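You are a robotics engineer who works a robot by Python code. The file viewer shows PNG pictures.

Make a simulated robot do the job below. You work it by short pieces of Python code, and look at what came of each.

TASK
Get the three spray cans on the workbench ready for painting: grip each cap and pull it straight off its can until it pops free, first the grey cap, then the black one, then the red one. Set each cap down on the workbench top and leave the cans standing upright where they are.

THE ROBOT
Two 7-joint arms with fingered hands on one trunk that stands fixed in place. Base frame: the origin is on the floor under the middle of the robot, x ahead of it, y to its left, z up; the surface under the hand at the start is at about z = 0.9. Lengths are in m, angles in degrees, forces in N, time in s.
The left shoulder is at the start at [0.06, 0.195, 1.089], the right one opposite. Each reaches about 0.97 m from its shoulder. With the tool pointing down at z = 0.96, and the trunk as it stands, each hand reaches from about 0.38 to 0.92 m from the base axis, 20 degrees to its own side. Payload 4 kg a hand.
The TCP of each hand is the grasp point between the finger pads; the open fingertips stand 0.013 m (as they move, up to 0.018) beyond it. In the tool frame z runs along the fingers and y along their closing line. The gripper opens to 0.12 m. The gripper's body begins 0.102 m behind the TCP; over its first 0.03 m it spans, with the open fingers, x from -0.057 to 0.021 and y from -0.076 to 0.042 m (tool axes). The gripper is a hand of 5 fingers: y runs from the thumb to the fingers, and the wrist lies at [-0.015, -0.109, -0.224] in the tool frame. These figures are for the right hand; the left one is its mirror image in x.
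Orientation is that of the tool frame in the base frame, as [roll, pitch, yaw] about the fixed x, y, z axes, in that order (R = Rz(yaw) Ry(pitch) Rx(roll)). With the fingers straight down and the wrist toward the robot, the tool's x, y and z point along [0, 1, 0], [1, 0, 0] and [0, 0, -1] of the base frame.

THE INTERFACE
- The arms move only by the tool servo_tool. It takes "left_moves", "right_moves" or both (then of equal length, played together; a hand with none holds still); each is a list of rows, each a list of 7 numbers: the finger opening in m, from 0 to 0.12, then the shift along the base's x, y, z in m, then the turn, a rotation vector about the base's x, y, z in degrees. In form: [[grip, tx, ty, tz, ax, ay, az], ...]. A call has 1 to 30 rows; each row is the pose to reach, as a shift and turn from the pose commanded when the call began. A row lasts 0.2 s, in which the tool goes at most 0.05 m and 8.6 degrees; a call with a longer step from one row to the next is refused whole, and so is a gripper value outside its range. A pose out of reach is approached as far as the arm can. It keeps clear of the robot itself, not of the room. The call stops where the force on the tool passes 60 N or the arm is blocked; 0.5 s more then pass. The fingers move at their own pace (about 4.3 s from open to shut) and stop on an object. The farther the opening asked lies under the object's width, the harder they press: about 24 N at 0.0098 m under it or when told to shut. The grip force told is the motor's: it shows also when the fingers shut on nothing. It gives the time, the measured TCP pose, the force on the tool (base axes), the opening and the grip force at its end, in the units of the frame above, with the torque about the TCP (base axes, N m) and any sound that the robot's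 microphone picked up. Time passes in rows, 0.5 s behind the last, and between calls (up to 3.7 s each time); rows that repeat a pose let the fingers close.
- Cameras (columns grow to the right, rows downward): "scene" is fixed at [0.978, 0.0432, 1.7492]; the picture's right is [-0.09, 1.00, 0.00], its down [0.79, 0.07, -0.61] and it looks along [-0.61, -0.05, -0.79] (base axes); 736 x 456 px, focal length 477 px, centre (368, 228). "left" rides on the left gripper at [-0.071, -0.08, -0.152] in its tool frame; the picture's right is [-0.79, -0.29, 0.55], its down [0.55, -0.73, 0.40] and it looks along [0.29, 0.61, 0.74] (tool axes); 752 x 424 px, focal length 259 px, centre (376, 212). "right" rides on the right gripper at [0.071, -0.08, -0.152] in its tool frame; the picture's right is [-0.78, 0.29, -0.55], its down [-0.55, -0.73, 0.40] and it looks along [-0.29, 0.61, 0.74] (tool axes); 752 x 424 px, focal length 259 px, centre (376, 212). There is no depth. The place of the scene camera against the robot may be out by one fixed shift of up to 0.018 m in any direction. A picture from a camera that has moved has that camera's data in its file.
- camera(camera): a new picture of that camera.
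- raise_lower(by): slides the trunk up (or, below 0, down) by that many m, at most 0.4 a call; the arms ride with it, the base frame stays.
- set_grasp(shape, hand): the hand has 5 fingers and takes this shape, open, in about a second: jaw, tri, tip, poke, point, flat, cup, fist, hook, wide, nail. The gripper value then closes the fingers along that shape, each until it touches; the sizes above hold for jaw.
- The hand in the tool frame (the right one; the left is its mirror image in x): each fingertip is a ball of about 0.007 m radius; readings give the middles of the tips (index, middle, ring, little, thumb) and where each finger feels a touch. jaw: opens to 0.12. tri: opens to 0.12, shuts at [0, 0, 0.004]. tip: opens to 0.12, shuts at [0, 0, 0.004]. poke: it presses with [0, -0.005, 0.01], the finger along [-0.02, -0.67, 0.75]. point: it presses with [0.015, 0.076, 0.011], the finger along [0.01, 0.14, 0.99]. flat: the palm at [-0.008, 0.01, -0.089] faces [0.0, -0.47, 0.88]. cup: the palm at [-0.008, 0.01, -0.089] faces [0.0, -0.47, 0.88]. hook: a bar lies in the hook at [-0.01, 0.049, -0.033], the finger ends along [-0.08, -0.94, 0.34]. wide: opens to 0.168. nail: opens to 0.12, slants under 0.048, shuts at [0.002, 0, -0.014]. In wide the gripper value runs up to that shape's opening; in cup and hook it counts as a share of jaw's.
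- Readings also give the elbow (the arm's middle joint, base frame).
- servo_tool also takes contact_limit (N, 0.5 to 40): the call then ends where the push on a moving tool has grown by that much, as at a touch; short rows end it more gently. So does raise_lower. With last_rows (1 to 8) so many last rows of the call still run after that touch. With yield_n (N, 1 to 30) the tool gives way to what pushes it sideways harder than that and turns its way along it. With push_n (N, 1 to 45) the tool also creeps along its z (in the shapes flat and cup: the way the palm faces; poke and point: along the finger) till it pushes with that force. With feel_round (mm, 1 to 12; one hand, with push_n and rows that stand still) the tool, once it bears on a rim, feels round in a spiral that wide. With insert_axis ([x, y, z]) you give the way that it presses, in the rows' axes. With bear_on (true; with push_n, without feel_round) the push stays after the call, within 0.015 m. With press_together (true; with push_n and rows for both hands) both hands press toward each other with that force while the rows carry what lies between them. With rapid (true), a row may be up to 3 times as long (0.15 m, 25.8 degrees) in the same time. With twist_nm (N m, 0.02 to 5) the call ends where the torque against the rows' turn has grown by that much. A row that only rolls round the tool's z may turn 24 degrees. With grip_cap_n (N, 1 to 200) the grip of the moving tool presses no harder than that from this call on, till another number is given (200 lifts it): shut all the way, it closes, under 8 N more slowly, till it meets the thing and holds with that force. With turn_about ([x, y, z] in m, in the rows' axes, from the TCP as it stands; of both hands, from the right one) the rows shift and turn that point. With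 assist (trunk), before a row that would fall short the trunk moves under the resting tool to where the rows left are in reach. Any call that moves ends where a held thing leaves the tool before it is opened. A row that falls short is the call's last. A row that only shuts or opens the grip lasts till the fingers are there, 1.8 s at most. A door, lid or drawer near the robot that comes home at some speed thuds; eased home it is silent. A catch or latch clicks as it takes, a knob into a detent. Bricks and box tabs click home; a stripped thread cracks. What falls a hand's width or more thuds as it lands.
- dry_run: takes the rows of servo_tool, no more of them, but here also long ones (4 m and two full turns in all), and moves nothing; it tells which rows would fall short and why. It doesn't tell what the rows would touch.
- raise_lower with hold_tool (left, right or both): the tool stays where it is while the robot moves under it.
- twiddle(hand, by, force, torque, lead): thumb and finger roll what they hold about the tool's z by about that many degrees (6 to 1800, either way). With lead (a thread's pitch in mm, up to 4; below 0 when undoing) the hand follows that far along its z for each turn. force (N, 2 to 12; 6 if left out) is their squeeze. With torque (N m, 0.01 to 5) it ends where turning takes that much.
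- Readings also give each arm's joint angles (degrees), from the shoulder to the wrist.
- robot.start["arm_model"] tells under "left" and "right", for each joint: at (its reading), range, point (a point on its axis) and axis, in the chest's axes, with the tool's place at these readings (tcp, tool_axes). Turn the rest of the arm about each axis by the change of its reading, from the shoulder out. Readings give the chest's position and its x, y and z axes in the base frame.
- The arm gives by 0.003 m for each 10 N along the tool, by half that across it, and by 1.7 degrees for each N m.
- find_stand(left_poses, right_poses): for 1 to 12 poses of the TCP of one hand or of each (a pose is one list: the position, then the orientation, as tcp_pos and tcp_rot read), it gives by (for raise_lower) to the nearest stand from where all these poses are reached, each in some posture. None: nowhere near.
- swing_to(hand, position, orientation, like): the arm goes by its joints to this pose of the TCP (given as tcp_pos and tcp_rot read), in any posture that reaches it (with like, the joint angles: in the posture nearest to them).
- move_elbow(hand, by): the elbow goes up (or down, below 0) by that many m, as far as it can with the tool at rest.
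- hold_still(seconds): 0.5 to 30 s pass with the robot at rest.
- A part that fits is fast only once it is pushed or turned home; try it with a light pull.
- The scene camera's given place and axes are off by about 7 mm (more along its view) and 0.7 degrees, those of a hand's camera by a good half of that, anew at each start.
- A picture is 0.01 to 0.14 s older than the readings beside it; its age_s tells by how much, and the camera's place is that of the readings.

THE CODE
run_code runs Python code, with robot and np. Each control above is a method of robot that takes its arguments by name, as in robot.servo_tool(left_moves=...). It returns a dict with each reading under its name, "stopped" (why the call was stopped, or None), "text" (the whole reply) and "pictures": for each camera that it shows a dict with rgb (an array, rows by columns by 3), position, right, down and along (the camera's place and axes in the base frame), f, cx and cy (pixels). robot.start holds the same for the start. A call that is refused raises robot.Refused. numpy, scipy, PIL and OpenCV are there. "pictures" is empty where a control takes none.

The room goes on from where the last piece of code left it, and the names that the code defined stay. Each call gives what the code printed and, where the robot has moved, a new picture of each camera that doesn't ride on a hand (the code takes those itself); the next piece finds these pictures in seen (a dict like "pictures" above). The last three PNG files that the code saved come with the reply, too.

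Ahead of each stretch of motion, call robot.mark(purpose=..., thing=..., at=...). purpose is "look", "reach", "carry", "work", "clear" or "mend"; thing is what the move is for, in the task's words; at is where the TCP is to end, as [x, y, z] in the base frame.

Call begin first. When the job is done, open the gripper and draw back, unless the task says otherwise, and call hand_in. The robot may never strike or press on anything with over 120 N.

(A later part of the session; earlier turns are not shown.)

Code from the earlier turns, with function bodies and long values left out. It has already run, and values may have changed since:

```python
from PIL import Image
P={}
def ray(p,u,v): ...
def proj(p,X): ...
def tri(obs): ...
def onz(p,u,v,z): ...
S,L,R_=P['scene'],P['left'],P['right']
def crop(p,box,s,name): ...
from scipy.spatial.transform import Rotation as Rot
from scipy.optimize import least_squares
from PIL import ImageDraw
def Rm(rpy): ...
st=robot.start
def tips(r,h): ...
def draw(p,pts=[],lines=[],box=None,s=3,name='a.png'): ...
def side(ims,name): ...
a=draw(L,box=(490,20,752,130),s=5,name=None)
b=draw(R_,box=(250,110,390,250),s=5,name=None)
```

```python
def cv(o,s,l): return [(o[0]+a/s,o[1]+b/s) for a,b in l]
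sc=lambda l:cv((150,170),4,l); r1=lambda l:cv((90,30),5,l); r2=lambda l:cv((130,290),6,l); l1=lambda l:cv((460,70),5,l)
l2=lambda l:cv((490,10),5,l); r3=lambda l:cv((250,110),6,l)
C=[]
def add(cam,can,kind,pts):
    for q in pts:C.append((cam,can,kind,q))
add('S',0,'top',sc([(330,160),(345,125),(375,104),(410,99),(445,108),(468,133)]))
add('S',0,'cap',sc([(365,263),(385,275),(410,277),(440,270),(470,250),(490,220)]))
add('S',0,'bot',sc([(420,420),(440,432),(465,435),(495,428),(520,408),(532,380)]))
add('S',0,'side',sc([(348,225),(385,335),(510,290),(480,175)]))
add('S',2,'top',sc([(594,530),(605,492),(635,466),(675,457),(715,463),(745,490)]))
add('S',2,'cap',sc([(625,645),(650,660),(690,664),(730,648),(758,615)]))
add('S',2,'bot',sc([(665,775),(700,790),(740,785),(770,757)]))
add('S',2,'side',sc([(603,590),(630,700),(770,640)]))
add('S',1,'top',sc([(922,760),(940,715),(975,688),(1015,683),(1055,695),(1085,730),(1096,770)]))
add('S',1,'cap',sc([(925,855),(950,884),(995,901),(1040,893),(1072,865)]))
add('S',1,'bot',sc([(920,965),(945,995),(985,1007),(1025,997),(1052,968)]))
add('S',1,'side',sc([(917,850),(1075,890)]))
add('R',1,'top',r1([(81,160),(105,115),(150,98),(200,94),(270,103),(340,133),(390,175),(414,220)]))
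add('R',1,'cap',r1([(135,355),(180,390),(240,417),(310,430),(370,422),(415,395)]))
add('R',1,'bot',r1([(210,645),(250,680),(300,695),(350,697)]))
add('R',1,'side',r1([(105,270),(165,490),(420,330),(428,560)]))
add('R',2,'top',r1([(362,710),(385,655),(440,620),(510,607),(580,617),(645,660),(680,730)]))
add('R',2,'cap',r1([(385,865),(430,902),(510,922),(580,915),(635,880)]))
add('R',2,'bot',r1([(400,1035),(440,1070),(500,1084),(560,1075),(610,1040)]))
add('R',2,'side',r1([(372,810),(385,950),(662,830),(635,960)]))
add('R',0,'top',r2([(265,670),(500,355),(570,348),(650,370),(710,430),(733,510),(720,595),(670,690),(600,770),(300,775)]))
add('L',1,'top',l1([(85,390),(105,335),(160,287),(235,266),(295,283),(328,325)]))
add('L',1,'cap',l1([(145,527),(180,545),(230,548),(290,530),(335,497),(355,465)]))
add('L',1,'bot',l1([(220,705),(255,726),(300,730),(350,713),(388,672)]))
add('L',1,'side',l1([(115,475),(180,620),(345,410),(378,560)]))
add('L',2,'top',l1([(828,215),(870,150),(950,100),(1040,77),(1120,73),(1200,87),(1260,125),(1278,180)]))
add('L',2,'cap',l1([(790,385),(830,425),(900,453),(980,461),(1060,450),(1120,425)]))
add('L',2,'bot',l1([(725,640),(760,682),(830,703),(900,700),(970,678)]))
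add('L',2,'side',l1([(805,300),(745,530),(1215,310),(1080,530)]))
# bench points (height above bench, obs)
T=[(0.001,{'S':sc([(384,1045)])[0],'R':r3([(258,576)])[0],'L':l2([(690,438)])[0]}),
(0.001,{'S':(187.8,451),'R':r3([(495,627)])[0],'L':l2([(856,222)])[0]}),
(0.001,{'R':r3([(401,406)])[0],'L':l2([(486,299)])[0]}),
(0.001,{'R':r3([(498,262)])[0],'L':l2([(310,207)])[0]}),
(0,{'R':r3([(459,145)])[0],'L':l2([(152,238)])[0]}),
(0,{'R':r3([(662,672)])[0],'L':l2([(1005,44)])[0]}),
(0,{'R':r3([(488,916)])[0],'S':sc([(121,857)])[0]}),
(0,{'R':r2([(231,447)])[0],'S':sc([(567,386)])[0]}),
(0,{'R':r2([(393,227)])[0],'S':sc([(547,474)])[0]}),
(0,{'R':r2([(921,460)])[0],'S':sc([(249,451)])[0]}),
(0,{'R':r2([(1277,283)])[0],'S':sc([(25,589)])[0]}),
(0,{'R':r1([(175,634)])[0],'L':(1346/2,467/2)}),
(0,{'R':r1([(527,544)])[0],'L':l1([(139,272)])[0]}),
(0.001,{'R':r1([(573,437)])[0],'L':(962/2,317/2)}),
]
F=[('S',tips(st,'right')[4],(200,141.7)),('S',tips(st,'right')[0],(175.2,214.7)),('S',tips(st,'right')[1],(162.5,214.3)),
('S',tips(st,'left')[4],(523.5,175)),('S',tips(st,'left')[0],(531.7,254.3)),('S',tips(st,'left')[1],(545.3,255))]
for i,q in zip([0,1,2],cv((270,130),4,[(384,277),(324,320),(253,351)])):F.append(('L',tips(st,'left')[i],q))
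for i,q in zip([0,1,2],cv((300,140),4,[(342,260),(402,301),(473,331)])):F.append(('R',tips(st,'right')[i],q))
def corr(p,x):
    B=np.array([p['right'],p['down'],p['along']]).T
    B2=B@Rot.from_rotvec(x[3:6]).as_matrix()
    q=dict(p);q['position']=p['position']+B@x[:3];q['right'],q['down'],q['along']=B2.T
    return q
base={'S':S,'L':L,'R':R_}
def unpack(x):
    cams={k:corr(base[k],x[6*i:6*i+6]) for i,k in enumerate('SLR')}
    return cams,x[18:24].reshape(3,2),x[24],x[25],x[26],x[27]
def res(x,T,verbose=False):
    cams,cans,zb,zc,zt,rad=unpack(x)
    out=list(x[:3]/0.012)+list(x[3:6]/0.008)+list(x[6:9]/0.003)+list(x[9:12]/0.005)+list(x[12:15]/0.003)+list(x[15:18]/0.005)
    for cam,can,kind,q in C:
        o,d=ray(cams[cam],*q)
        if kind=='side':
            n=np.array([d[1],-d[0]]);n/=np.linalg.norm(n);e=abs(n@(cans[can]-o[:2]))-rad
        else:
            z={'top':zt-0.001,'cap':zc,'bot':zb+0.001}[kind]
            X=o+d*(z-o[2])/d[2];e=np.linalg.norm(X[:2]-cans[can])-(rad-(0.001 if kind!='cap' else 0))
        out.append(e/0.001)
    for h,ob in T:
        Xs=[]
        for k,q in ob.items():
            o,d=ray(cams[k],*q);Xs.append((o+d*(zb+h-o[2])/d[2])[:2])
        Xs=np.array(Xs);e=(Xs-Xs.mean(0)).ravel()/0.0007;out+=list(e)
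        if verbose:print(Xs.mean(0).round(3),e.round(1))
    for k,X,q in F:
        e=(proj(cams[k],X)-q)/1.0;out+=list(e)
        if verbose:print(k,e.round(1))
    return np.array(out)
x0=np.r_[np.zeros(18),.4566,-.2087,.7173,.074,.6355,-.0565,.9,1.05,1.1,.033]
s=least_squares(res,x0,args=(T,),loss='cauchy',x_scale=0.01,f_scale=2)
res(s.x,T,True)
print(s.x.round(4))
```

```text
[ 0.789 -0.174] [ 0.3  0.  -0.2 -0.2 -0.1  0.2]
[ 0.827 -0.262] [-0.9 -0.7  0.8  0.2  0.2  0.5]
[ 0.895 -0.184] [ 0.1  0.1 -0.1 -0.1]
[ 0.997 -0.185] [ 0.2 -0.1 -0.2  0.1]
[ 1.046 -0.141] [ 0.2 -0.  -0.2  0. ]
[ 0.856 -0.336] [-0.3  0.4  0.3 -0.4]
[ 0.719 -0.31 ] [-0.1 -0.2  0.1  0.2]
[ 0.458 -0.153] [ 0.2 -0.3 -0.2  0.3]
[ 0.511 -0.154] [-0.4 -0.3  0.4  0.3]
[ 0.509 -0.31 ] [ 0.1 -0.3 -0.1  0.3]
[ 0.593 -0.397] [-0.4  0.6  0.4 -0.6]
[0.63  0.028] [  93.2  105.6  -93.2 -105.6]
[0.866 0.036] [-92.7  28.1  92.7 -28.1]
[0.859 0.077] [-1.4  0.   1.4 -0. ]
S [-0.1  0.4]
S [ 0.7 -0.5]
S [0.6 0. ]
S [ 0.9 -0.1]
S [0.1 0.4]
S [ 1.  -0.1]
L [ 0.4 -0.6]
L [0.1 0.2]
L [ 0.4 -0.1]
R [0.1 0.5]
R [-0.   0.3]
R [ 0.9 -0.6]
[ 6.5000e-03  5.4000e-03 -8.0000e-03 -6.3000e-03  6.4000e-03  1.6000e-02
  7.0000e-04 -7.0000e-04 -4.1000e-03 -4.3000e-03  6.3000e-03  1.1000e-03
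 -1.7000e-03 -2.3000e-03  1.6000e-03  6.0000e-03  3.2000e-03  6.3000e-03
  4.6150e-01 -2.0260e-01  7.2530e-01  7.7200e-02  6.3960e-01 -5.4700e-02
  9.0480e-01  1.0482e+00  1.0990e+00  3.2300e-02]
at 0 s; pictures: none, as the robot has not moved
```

```python
T2=[t for i,t in enumerate(T) if i not in (11,12)]
s=least_squares(res,s.x,args=(T2,),loss='soft_l1',x_scale=0.01,f_scale=2)
print(s.x.round(4)); XB=s.x.copy()
cov=np.linalg.inv(s.jac.T@s.jac);print(np.sqrt(np.diag(cov))[18:].round(4))
cams,cans,zb,zc,zt,rad=unpack(XB)
def fix(name,p): return corr(p,XB[{'scene':0,'left':6,'right':12}[name]:][:6])
import cv2
def topview(p,z,x0=0.2,x1=1.1,y0=-0.65,y1=0.35,k=800):
    xs=np.arange(x1,x0,-1/k);ys=np.arange(y1,y0,-1/k)
    X,Y=np.meshgrid(xs,ys,indexing='ij');Q=np.stack([X,Y,np.full_like(X,z)],-1)
    uv=(proj(p,Q)-0.5).astype(np.float32)
    im=Image.fromarray(cv2.remap(p['rgb'],uv[...,0],uv[...,1],cv2.INTER_CUBIC))
    d=ImageDraw.Draw(im)
    for x in np.arange(0.3,x1,0.1):d.line([(0,(x1-x)*k),(im.width,(x1-x)*k)],fill=(0,120,255));d.text((2,(x1-x)*k),f'{x:.1f}',fill=(255,0,0))
    for y in np.arange(-0.6,y1,0.1):d.line([((y1-y)*k,0),((y1-y)*k,im.height)],fill=(0,120,255));d.text(((y1-y)*k,2),f'{y:.1f}',fill=(255,0,0))
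    for c in cans:
        u,v=(y1-c[1])*k,(x1-c[0])*k;d.ellipse([u-rad*k,v-rad*k,u+rad*k,v+rad*k],outline=(0,255,0))
    return im
side([topview(cams['S'],zb),topview(cams['R'],zb)],'a.png')
print('edge',onz(cams['S'],290,237,zb),onz(cams['S'],487,456,zb),onz(cams['R'],147,424,zb),onz(cams['R'],90,0,zb))
print('clear cup',onz(cams['S'],202,252,zb),tri([(cams['S'],189,220.5),(cams['R'],305,440)]))
def circ(c,z,r): 
    t=np.linspace(0,2*np.pi,60);return np.c_[c[0]+r*np.cos(t),c[1]+r*np.sin(t),np.full(60,z)]
def canlines(): return [circ(c,z,rad) for c in cans for z in (zb,zc,zt)]
draw(cams['S'],lines=canlines(),box=(150,170,470,450),s=4,name='b.png')
```

```text
[ 6.3000e-03  5.1000e-03 -8.1000e-03 -6.7000e-03  6.7000e-03  1.5900e-02
  6.0000e-04 -8.0000e-04 -4.0000e-03 -4.8000e-03  6.5000e-03  1.1000e-03
 -1.6000e-03 -2.4000e-03  1.7000e-03  5.7000e-03  3.0000e-03  6.3000e-03
  4.6150e-01 -2.0270e-01  7.2540e-01  7.7300e-02  6.3970e-01 -5.4700e-02
  9.0440e-01  1.0480e+00  1.0988e+00  3.2300e-02]
[0.0008 0.0007 0.0007 0.0005 0.0006 0.0005 0.0018 0.0012 0.001  0.0001]
edge [ 0.382  -0.1697  0.9044] [0.7989 0.2283 0.9044] [ 0.3946 -0.1743  0.9044] [0.9433 0.3732 0.9044]
clear cup [ 0.4348 -0.3522  0.9044] (array([ 0.439 , -0.3432,  1.0204]), [0.0003, 0.0003])
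at 0 s; pictures: a.png, b.png
```

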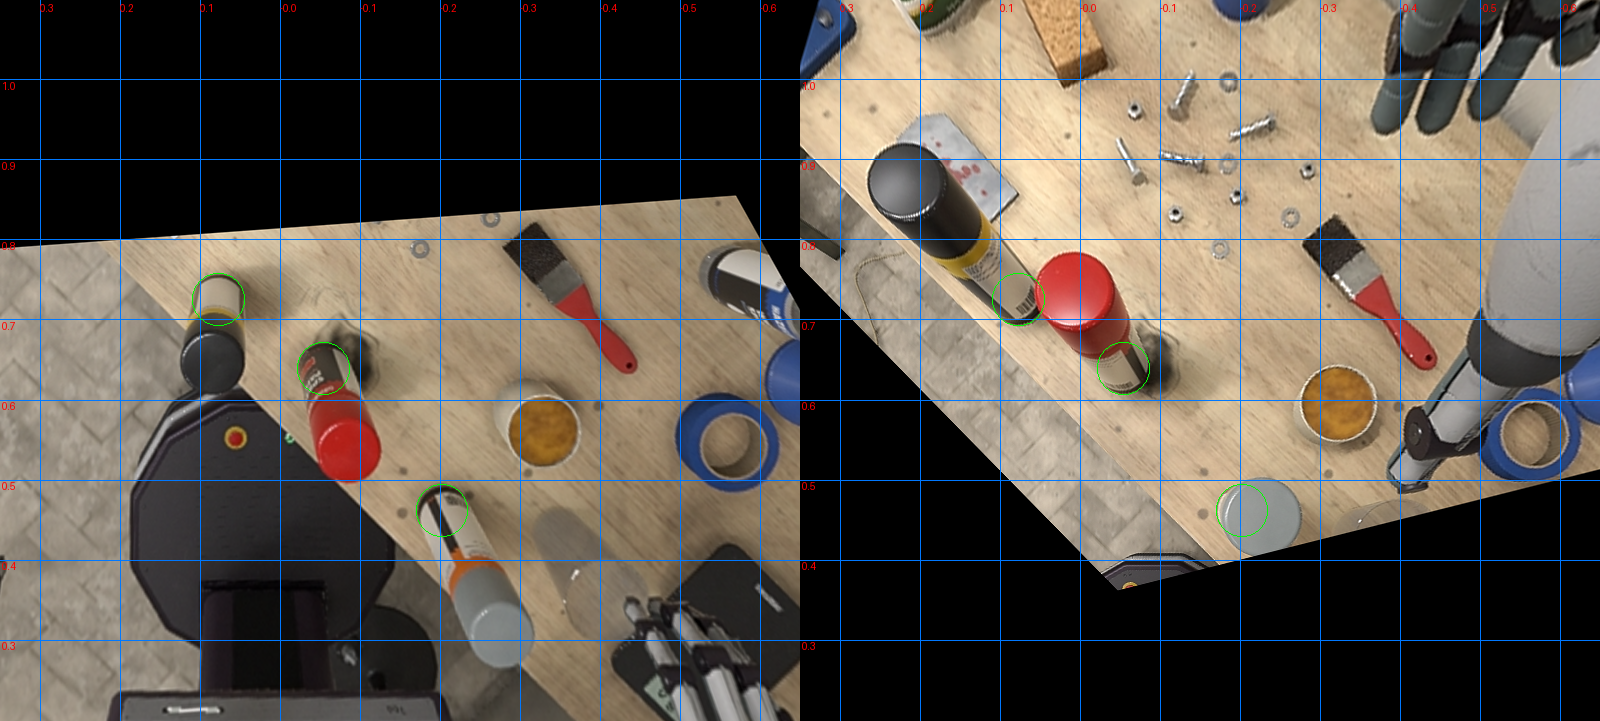

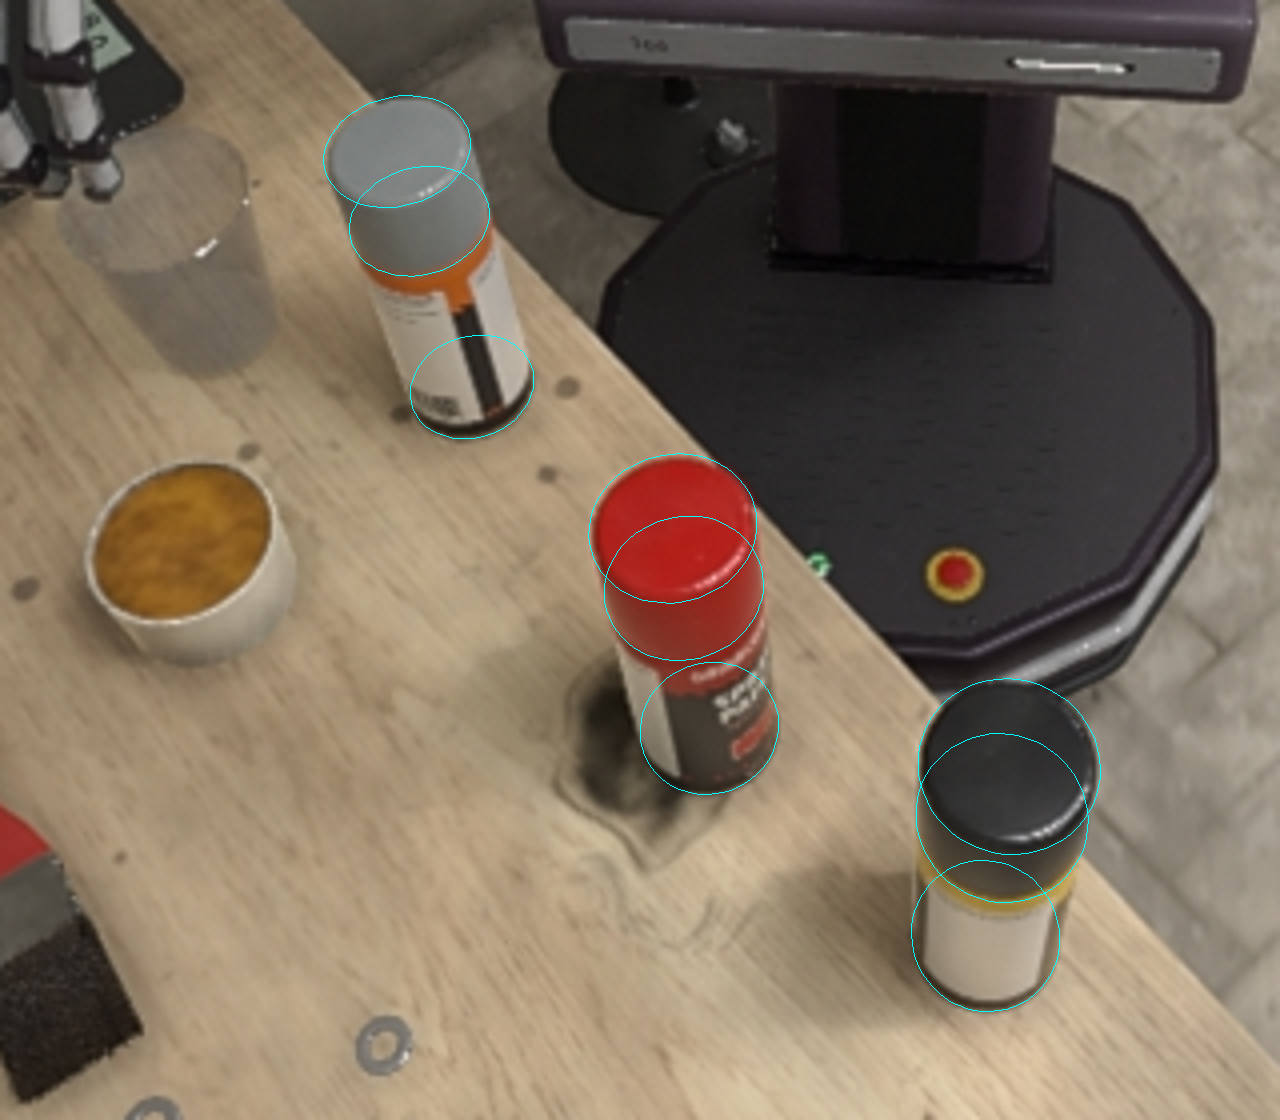

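```python
from scipy.spatial.transform import Slerp
from scipy.interpolate import CubicSpline, PchipInterpolator
def Rside(a):
    a=np.radians(a);z=np.array([np.cos(a),np.sin(a),0]);x=np.array([0,0,-1.]);return np.c_[x,np.cross(z,x),z]
def Rtop(h):
    h=np.radians(h);y=np.array([np.cos(h),np.sin(h),0]);z=np.array([0,0,-1.]);return np.c_[np.cross(y,z),y,z]
def rpy(R): return list(Rot.from_matrix(R).as_euler('xyz',degrees=True))
cur={h:(np.array(st[h+'_tcp_pos']),Rm(st[h+'_tcp_rot']),0.12) for h in('left','right')}
def row(h,p,R,g,ref=None):
    p0,R0,_=ref or cur[h]
    return [float(g)]+[float(v) for v in np.array(p)-p0]+[float(v) for v in Rot.from_matrix(R@R0.T).as_rotvec(degrees=True)]
G,B,Rd=cans
import warnings;warnings.filterwarnings('ignore')
for a in(-70,-80,-90,-100):
    R=Rside(a);p=np.r_[G,1.0]
    r=robot.dry_run(left_moves=[row('left',p-0.1*R[:,2],R,.12),row('left',p,R,.12)]);print(a,r['text'])
print(r.keys())
for h in(0,20,45):
    R=Rtop(h)
    r=robot.dry_run(right_moves=[row('right',np.r_[G,1.16],R,.12),row('right',np.r_[G,1.08],R,.12)]);print(h,r['text'])
```

```text
-70 left hand would fall short: row 1, 2 (row 1: joint 2, 4 at its end (1 is at the shoulder); short by 0.099 m and 20.0 degrees; another posture of the arm reaches the last pose; with assist the robot looks for a place from which the rows are in reach)
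left fingertips at the last pose, as now bent (base frame): [[0.524, -0.184, 1.006], [0.524, -0.184, 0.989], [0.523, -0.179, 0.972], [0.518, -0.162, 0.957], [0.397, -0.227, 1.0]]
-80 every row is in reach
left fingertips at the last pose, as now bent (base frame): [[0.526, -0.195, 1.006], [0.526, -0.195, 0.989], [0.527, -0.19, 0.972], [0.524, -0.172, 0.957], [0.394, -0.216, 1.0]]
-90 every row is in reach
left fingertips at the last pose, as now bent (base frame): [[0.527, -0.207, 1.006], [0.527, -0.207, 0.989], [0.528, -0.202, 0.972], [0.529, -0.184, 0.957], [0.393, -0.204, 1.0]]
-100 every row is in reach
left fingertips at the last pose, as now bent (base frame): [[0.525, -0.219, 1.006], [0.525, -0.219, 0.989], [0.527, -0.214, 0.972], [0.531, -0.196, 0.957], [0.393, -0.192, 1.0]]
dict_keys(['stopped', 'text', 'every row is in reach', 'left fingertips at the last pose, as now bent (base frame)', 'pictures'])
0 every row is in reach
right fingertips at the last pose, as now bent (base frame): [[0.527, -0.197, 1.076], [0.527, -0.214, 1.076], [0.528, -0.231, 1.081], [0.529, -0.246, 1.099], [0.393, -0.203, 1.079]]
20 every row is in reach
right fingertips at the last pose, as now bent (base frame): [[0.521, -0.174, 1.076], [0.527, -0.19, 1.076], [0.534, -0.206, 1.081], [0.54, -0.22, 1.099], [0.397, -0.226, 1.079]]
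45 every row is in reach
right fingertips at the last pose, as now bent (base frame): [[0.503, -0.151, 1.076], [0.515, -0.163, 1.076], [0.528, -0.175, 1.081], [0.539, -0.184, 1.099], [0.413, -0.25, 1.079]]
at 0 s; pictures: scene
```

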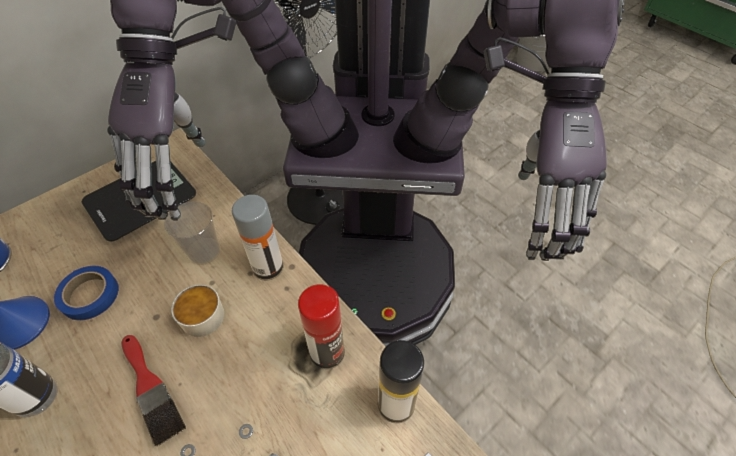

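```python
AM=st['arm_model'];CH=np.array(st['chest position'])
def fk(h,q,ch=None):
    m=AM[h];R=np.eye(3);t=np.zeros(3);pts=[]
    for i in range(7):
        p=np.array(m['point'][i]);a=np.array(m['axis'][i]);a/=np.linalg.norm(a)
        pts.append(R@p+t)
        Ri=Rot.from_rotvec(a*np.radians(q[i]-m['at'][i])).as_matrix()
        t=t+R@(p-Ri@p);R=R@Ri
    c=CH if ch is None else ch
    return R@np.array(m['tcp'])+t+c,R@np.array(m['tool_axes']).T,np.array(pts)+c
def ik(h,p,R,q0,w=0.0003):
    rg=np.array(AM[h]['range'])
    def f(q):
        a,b,_=fk(h,q);return np.r_[(a-p)*5,Rot.from_matrix(b@R.T).as_rotvec(),(q-q0)*w]
    s=least_squares(f,np.clip(q0,rg[:,0]+.1,rg[:,1]-.1),bounds=(rg[:,0],rg[:,1]));return s.x,np.linalg.norm(s.fun[:6])
def follow(h,q,p,R,n=10):
    p0,R0,_=fk(h,q);sl=Slerp([0,1],Rot.from_matrix([R0,R]))
    for t in np.linspace(0,1,n+1)[1:]:q,e=ik(h,p0+(p-p0)*t,sl(t).as_matrix(),q)
    return q,e
q=np.array(AM['left']['at'])
for nm,c,a in(('grey',G,-90),('black',B,-50),('red',Rd,-50)):
    R=Rside(a)
    for d in(0.09,0,0.1):
        q,e=follow('left',q,np.r_[c,1.0]-d*R[:,2],R);pts=fk('left',q)[2]
        print(nm,d,q.round(),round(e,4),'elb',pts[3].round(3),'wr',pts[5].round(3))
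# rough sphere model of the right hand (tool frame)
def handmodel(g,h='right'):
    o=g/2+0.007;sp=[]
    def seg(a,b,r,n=4):
        for t in np.linspace(0,1,n):sp.append([*(np.array(a)*(1-t)+np.array(b)*t),r])
    for x,xk,z,oo in((0.006,0.014,.007,o),(-.011,-.007,.007,o),(-.027,-.028,0,.068),(-.043,-.047,-.018,.069)):
        seg((x,oo,z),(xk,oo*.6+.036,z-.04),.01);seg((xk,oo*.6+.036,z-.04),(xk,.045,-.07),.011)
    seg((0,-o,.004),(0,-.04,-.06),.012);seg((0,-.04,-.06),(0,-.025,-.10),.022)
    for x in(0,-.032):seg((x,.035,-.085),(x*.6-.005,-.03,-.125),.025)
    seg((-.015,-.05,-.146),(-.015,-.109,-.224),.05)
    seg((.071,-.08,-.152),(.08,-.095,-.17),.025,2);seg((.07,-.09,-.17),(0,-.06,-.16),.012)
    sp=np.array(sp)
    if h=='left':sp[:,0]*=-1
    return sp
def cyld(X,c,r,z1):
    dr=np.linalg.norm(X[:,:2]-c,axis=1)-r;dz=X[:,2]-z1
    return np.where((dr>0)&(dz>0),np.hypot(dr,dz),np.maximum(dr,dz))
OB={'grey':(G,.033,1.1),'black':(B,.033,1.1),'red':(Rd,.033,1.1),'cup':(np.array([.584,-.307]),.044,.96),'clear':(np.array([.437,-.348]),.048,1.025),'bottle':(np.array([.75,-.57]),.045,1.15)}
def clear(h,p,R,g,ob):
    sp=handmodel(g,h);X=p+sp[:,:3]@R.T
    return {k:round(float((cyld(X,*v)-sp[:,3]).min()),3) for k,v in ob.items()}
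for nm,c,h in(('g',(.69,-.25),20),('g',(.70,-.25),30),('g',(.68,-.23),20),('g',(.63,-.19),20),('g',(.63,-.19),0),('b',(.82,-.01),45),('b',(.81,-.03),35),('r',(.72,-.14),45),('r',(.72,-.14),55),('r',(.70,-.16),45)):
    print(nm,c,h,clear('right',np.r_[c,.936],Rtop(h),.095,OB))
```

```text
grey 0.09 [ -0.  44.   0. 130. 128.  70. -98.] 0.0002 elb [0.333 0.271 1.303] wr [0.353 0.111 0.985]
grey 0 [  -8.   51.    6.  126.  141.   69. -104.] 0.0 elb [0.355 0.214 1.285] wr [0.353 0.021 0.985]
grey 0.1 [  1.  44.  -0. 131. 126.  71. -97.] 0.0 elb [0.33  0.277 1.305] wr [0.353 0.121 0.985]
black 0.09 [ 14.  39.  -8. 119. 145.  69. -93.] 0.0 elb [0.304 0.34  1.302] wr [0.441 0.248 0.985]
black 0 [  7.  46.  -4. 110. 155.  64. -97.] 0.0 elb [0.338 0.303 1.281] wr [0.498 0.179 0.985]
black 0.1 [ 15.  39.  -8. 119. 144.  70. -92.] 0.0 elb [0.3   0.344 1.304] wr [0.434 0.255 0.985]
red 0.09 [   4.   44.   -1.  136.  163.   86. -109.] 0.0 elb [0.33  0.289 1.299] wr [0.355 0.116 0.985]
red 0 [  24.   63.   32.  122.  164.   78. -137.] 0.0002 elb [0.368 0.349 1.175] wr [0.413 0.047 0.985]
red 0.1 [  36.   55.   29.  136.  154.   80. -134.] 0.0 elb [0.32  0.409 1.201] wr [0.348 0.123 0.985]
g (0.69, -0.25) 20 {'grey': 0.054, 'black': 0.248, 'red': 0.106, 'cup': 0.011, 'clear': 0.123, 'bottle': 0.211}
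g (0.7, -0.25) 30 {'grey': 0.061, 'black': 0.238, 'red': 0.121, 'cup': 0.019, 'clear': 0.134, 'bottle': 0.192}
g (0.68, -0.23) 20 {'grey': 0.045, 'black': 0.227, 'red': 0.09, 'cup': 0.018, 'clear': 0.121, 'bottle': 0.233}
g (0.63, -0.19) 20 {'grey': 0.018, 'black': 0.189, 'red': 0.066, 'cup': 0.042, 'clear': 0.105, 'bottle': 0.29}
g (0.63, -0.19) 0 {'grey': 0.007, 'black': 0.205, 'red': 0.052, 'cup': 0.06, 'clear': 0.113, 'bottle': 0.28}
b (0.82, -0.01) 45 {'grey': 0.234, 'black': 0.036, 'red': 0.009, 'cup': 0.25, 'clear': 0.33, 'bottle': 0.377}
b (0.81, -0.03) 35 {'grey': 0.209, 'black': 0.039, 'red': 0.001, 'cup': 0.233, 'clear': 0.309, 'bottle': 0.371}
r (0.72, -0.14) 45 {'grey': 0.087, 'black': 0.118, 'red': 0.037, 'cup': 0.105, 'clear': 0.191, 'bottle': 0.261}
r (0.72, -0.14) 55 {'grey': 0.084, 'black': 0.111, 'red': 0.055, 'cup': 0.105, 'clear': 0.183, 'bottle': 0.247}
r (0.7, -0.16) 45 {'grey': 0.061, 'black': 0.135, 'red': 0.059, 'cup': 0.077, 'clear': 0.169, 'bottle': 0.248}
at 0 s; pictures: none, as the robot has not moved
```

```python
flat=[((.789,-.174),.012),((.827,-.262),.012),((.83,-.119),.01),((.851,-.196),.01),((.878,-.07),.01),((.859,.077),.0),((.80,.13),.0),((.785,-.315),.035),((.74,-.35),.028),((.70,-.385),.015),((.65,-.43),.015)]
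SP=handmodel(.095)
def score(c,h,prev):
    X=np.r_[c,.936]+SP[:,:3]@Rtop(h).T
    ob=list(OB.values())+[(np.array(p),.033,.957) for p in prev]
    d=min((cyld(X,*v)-SP[:,3]).min() for v in ob)
    d2=min(np.linalg.norm(np.array(c)-f)-r-.033 for f,r in flat)+.005
    d3=min(np.linalg.norm(np.array(c)-v[0])-v[1]-.033 for v in ob)
    return min(d,d2,d3)
from scipy.optimize import differential_evolution
def tot(x):
    x=x.reshape(3,3);s=[score(x[i,:2],x[i,2],x[:i,:2]) for i in range(3)]
    return -min(s)+0.02*sum(np.linalg.norm(x[i,:2]-cans[i]) for i in range(3))
for seed in(0,1):
    o=differential_evolution(tot,[(.55,.78),(-.33,-.1),(0,45),(.65,.85),(-.28,.03),(0,60),(.6,.82),(-.28,0),(0,60)],seed=seed,maxiter=70,popsize=10,polish=False)
    x=o.x.reshape(3,3);print(x.round(3),[round(score(x[i,:2],x[i,2],x[:i,:2]),3) for i in range(3)])
for ar in(-50,-60,-70):
    rows=[]
    for c,a in((G,-90),(B,-55),(Rd,ar)):
        R=Rside(a)
        for d in(.09,0,.09):rows.append(row('left',np.r_[c,1.0]-d*R[:,2],R,.11))
    print(ar,robot.dry_run(left_moves=rows)['text'].split('\n')[0])
    print([clear('left',np.r_[Rd,1.0]-d*R[:,2],R,.11,{'b':OB['black']}) for d in(0,.04)])
```

```text
[[ 0.634 -0.152 28.029]
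 [ 0.818 -0.053 16.266]
 [ 0.72  -0.185 33.566]] [np.float64(0.025), np.float64(0.025), np.float64(0.026)]
[[ 6.5100e-01 -1.5900e-01  2.6323e+01]
 [ 8.5000e-01  1.1000e-02  5.9178e+01]
 [ 7.2800e-01 -2.3000e-01  1.7264e+01]] [np.float64(0.039), np.float64(0.038), np.float64(0.039)]
-50 every row is in reach
[{'b': 0.03}, {'b': 0.036}]
-60 every row is in reach
[{'b': 0.02}, {'b': 0.02}]
-70 every row is in reach
[{'b': 0.017}, {'b': 0.004}]
at 0 s; pictures: scene
```

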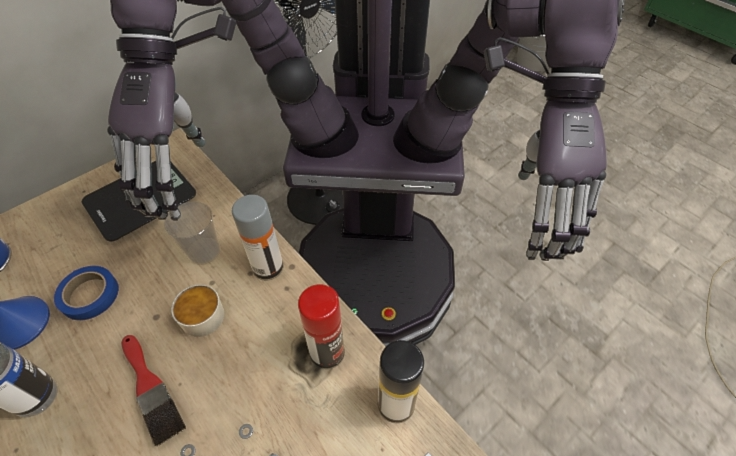

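```python
from scipy.ndimage import gaussian_filter1d
def path(h,wps,n,smooth=0.025,t0=0,t1=1):
    """wps: list of (p,R,g); rounded corners, eased speed; returns n poses"""
    W=[cur[h]]+list(wps)
    Ps=np.array([w[0] for w in W]);R0=W[0][1]
    V=np.array([Rot.from_matrix(w[1]@R0.T).as_rotvec() for w in W])
    Z=np.c_[Ps,V];d=np.maximum(np.linalg.norm(np.diff(Ps,axis=0),axis=1),0.28*np.linalg.norm(np.diff(V,axis=0),axis=1))+1e-6
    s=np.r_[0,np.cumsum(d)];u=np.linspace(0,s[-1],400)
    D=np.array([np.interp(u,s,Z[:,k]) for k in range(6)]).T
    E=np.r_[2*D[0]-D[:0:-1],D,2*D[-1]-D[-2::-1]]
    D=gaussian_filter1d(E,min(smooth/s[-1]*400,90),axis=0)[399:799]
    t=np.clip((np.arange(1,n+1)/n-t0)/(t1-t0),0,1)
    tt=np.linspace(0,1,201);v=np.minimum(1,np.minimum(tt/.2,(1-tt)/.3));c=np.cumsum(v);c=(c-c[0])/(c[-1]-c[0])
    out=[]
    for x in np.interp(t,tt,c)*s[-1]:
        z=[np.interp(x,u,D[:,k]) for k in range(6)]
        i=min(max(np.searchsorted(s,x),1),len(W)-1)
        out.append((np.array(z[:3]),Rot.from_rotvec(z[3:]).as_matrix()@R0,W[i][2]))
    return out
def steps(h,ps):
    a=[cur[h]]+ps
    return round(max(np.linalg.norm(a[i+1][0]-a[i][0]) for i in range(len(ps))),3),round(max(np.degrees(Rot.from_matrix(a[i+1][1]@a[i][1].T).magnitude()) for i in range(len(ps))),1)
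def check(**k):
    for h,ps in k.items():
        cl=[clear(h,*p,OB) for p in ps]
        print(h,'steps',steps(h,ps),{o:min(c[o] for c in cl) for o in OB})
    if len(k)==2:
        m=9
        for a,b in zip(k['left'],k['right']):
            sa,sb=handmodel(a[2],'left'),handmodel(b[2]);A=a[0]+sa[:,:3]@a[1].T;Bq=b[0]+sb[:,:3]@b[1].T
            m=min(m,(np.linalg.norm(A[:,None]-Bq[None],axis=2)-sa[:,3,None]-sb[None,:,3]).min())
        print('hands',round(m,3))
    print(robot.dry_run(**{h+'_moves':[row(h,*p) for p in ps] for h,ps in k.items()})['text'].split('\n')[0])
def go(left=None,right=None,**kw):
    global last
    k={h:ps for h,ps in(('left',left),('right',right)) if ps}
    r=robot.servo_tool(**{h+'_moves':[row(h,*p) for p in ps] for h,ps in k.items()},**kw)
    for h,ps in k.items():
        cur[h]=ps[-1] if not r['stopped'] else (np.array(r[h+'_tcp_pos']),Rm(r[h+'_tcp_rot']),ps[-1][2])
    last=r;print(r['text']);return r
RL=Rside(-90);ZL=1.0
lp=path('left',[(np.array([.475,.02,1.04]),Rot.from_rotvec([np.radians(10),0,0]).as_matrix()@RL,.11),(np.r_[G[0],-.06,ZL],RL,.11),(np.r_[G,ZL]-.07*RL[:,2],RL,.11)],20)
rp=path('right',[(np.r_[G,1.18],Rtop(12),.10),(np.r_[G,1.13],Rtop(15),.10)],20,t0=.25)
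check(left=lp,right=rp)
```

```text
left steps (np.float64(0.036), np.float64(7.6)) {'grey': 0.045, 'black': 0.109, 'red': 0.057, 'cup': 0.127, 'clear': 0.155, 'bottle': 0.431}
right steps (np.float64(0.017), np.float64(1.5)) {'grey': 0.023, 'black': 0.281, 'red': 0.133, 'cup': 0.172, 'clear': 0.121, 'bottle': 0.3}
hands 0.105
every row is in reach
at 0 s; pictures: scene
```

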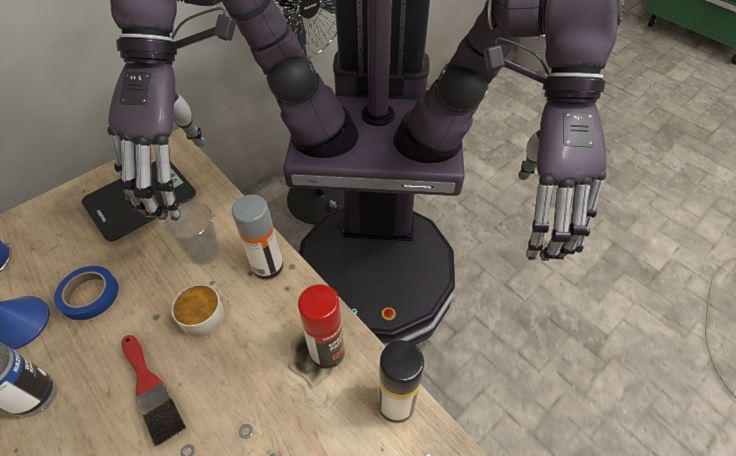

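```python
robot.mark(purpose='reach',thing='grey cap and its spray can',at=[float(G[0]),float(G[1]),1.08])
r=robot.set_grasp(shape='tri',hand='right');print(r['right_fingertips'])
go(lp,rp)
def look(lines=True,s=2):
    for c in('left','right'):
        p=fix(c,robot.camera(camera=c)['pictures'][c]);P[c]=p
        ls=[l for l in canlines() if ((l-p['position'])@p['along']).min()>0.03] if lines else []
        draw(p,tips(last,c),ls,s=s,name=c+'.png')
look()
```

```text
[[0.0092, 0.0667, 0.0052], [-0.009, 0.0657, 0.0051], [-0.0229, -0.0108, -0.059], [-0.0382, -0.0116, -0.0674], [0.0, -0.0668, 0.0012]]
clock: 6.4
left_tcp_pos: [0.4601, -0.132, 1.0013]
left_tcp_rot: [-165.7, 89.8, 104.0]
left_contact_force: [-0.1, 0.5, 0.4]
left_ft_torque: [-0.01, 0.0, -0.03]
left_grip_width: 0.108
left_gripper_force: 0.2
left_shape: jaw
left_fingertips: [[-0.0061, 0.0619, 0.0049], [0.011, 0.0624, 0.0054], [0.0272, 0.0627, -0.0008], [0.0432, 0.0645, -0.0163], [-0.0003, -0.0638, 0.0029]]
left_joint angles: [-5.5, 44.8, -1.9, 130.2, 131.4, 71.6, -97.6]
left_elbow: [0.3341, 0.2475, 1.3093]
right_tcp_pos: [0.46, -0.2036, 1.1309]
right_tcp_rot: [-179.9, -0.1, 105.1]
right_contact_force: [0.6, -1.1, -0.7]
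right_ft_torque: [0.05, 0.0, -0.01]
right_grip_width: 0.0989
right_gripper_force: 0.1
right_shape: tri
right_fingertips: [[0.0092, 0.0569, 0.0049], [-0.0088, 0.0565, 0.0054], [-0.0242, -0.0103, -0.0662], [-0.0364, -0.0115, -0.0729], [-0.0001, -0.0585, 0.0044]]
right_joint angles: [-15.7, -15.0, 2.9, 129.4, -29.5, 36.9, 16.5]
right_elbow: [0.0066, -0.3295, 1.4157]
left joints allow a turn about the tool's z of: [100.0, -50.0]
right joints allow a turn about the tool's z of: [150.0, -180.0]
trunk travel left (down, up): [-0.511, 0.079]
chest position: [0.0015, -0.0007, 1.0897]
chest axes: [[1.0, 0.0, -0.0013], [0.0, 1.0, 0.0004], [0.0013, -0.0004, 1.0]]
at 6 s; pictures: scene, left.png, right.png
```

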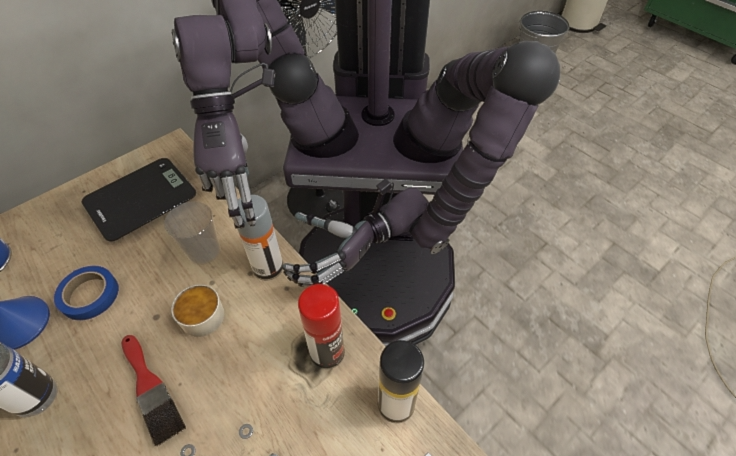

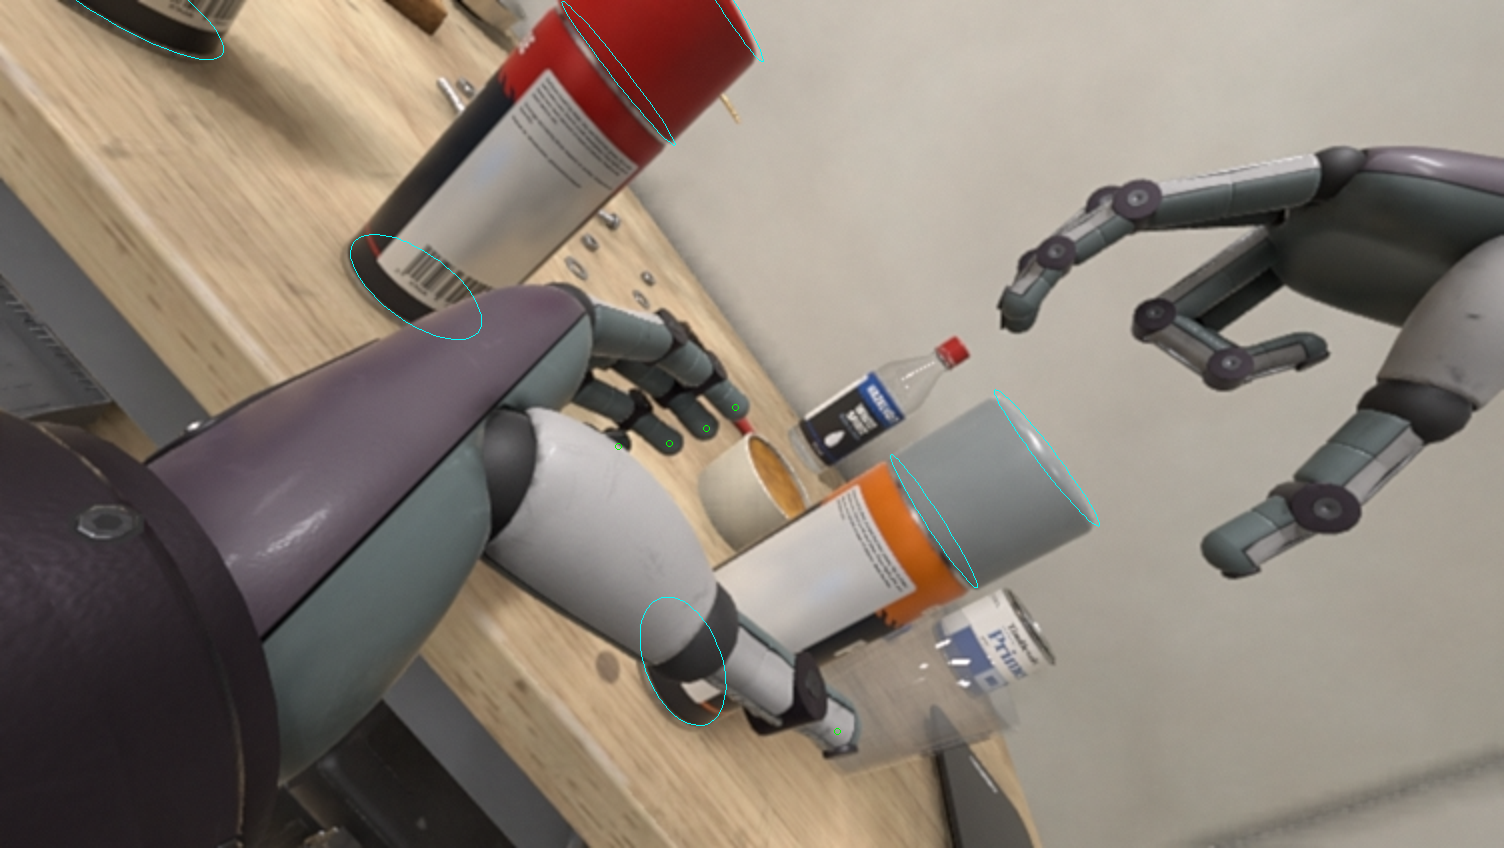

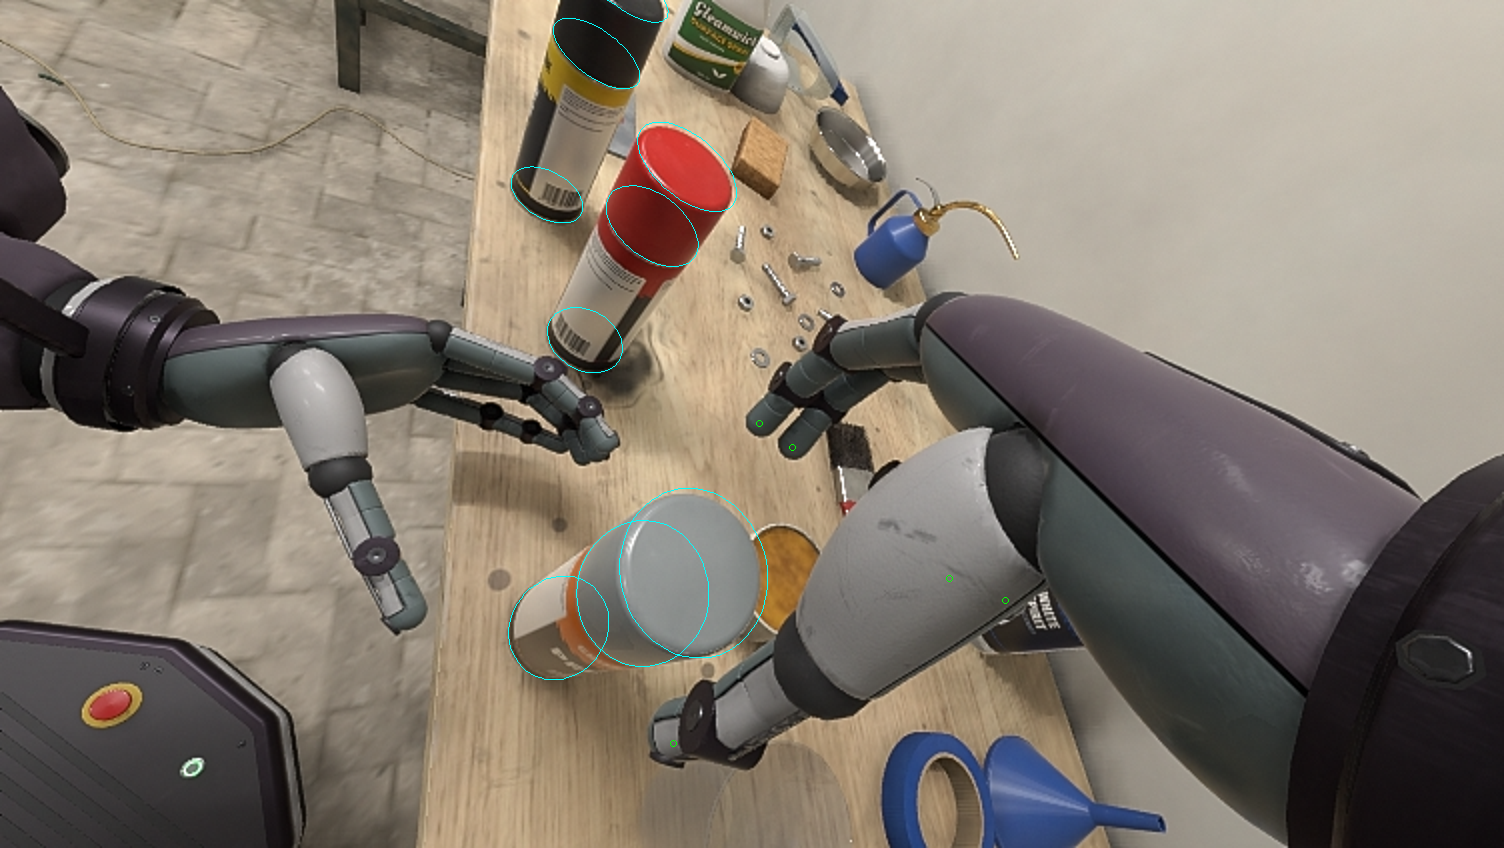

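```python
Rr=Rm(last['right_tcp_rot']);pr=np.array(last['right_tcp_pos'])
for q in((1215,388),(1136,333)):
    o,d=ray(P['left'],q[0]/2,q[1]/2);o=Rr.T@(o-pr);d=Rr.T@d;print((o+d*(-.024-o[0])/d[0]).round(3))
ZR=1.077
off=np.array([.001,0,0])
lp=path('left',[(np.r_[G,ZL]+off-.002*RL[:,2],RL,.09)],7)
rp=path('right',[(np.r_[G,ZR]+[.001,.001,0],Rtop(15),.085)],7)
go(lp,rp)
look()
```

```text
[-0.024 -0.006 -0.037]
[-0.024  0.029 -0.03 ]
clock: 8.4
left_tcp_pos: [0.4605, -0.1988, 1.0]
left_tcp_rot: [-165.7, 89.8, 104.0]
left_contact_force: [0.6, 0.5, -0.4]
left_ft_torque: [-0.01, -0.01, -0.01]
left_grip_width: 0.0884
left_gripper_force: 0.0
left_shape: jaw
left_fingertips: [[-0.0061, 0.0524, 0.0047], [0.0112, 0.0522, 0.0055], [0.027, 0.0537, -0.0005], [0.0421, 0.0547, -0.0153], [0.0006, -0.0524, 0.0034]]
left_joint angles: [-11.7, 50.2, 2.1, 126.6, 141.3, 70.3, -101.6]
left_elbow: [0.3485, 0.2044, 1.2947]
right_tcp_pos: [0.4628, -0.2034, 1.0773]
right_tcp_rot: [-179.9, -0.1, 105.1]
right_contact_force: [0.4, -0.4, 0.3]
right_ft_torque: [-0.01, 0.0, -0.02]
right_grip_width: 0.086
right_gripper_force: 0.0
right_shape: tri
right_fingertips: [[0.0087, 0.0491, 0.005], [-0.0089, 0.0485, 0.0046], [-0.0233, -0.0105, -0.0654], [-0.0364, -0.0115, -0.0729], [-0.0003, -0.0509, 0.0036]]
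right_joint angles: [-11.8, -12.5, 3.0, 136.5, -35.1, 27.1, 20.9]
right_elbow: [0.0216, -0.3185, 1.4172]
left joints allow a turn about the tool's z of: [110.0, -220.0]
right joints allow a turn about the tool's z of: [150.0, -180.0]
trunk travel left (down, up): [-0.511, 0.079]
chest position: [0.0015, -0.0008, 1.0897]
chest axes: [[1.0, 0.0, -0.0014], [0.0, 1.0, 0.0006], [0.0014, -0.0006, 1.0]]
at 8 s; pictures: scene, left.png, right.png
```

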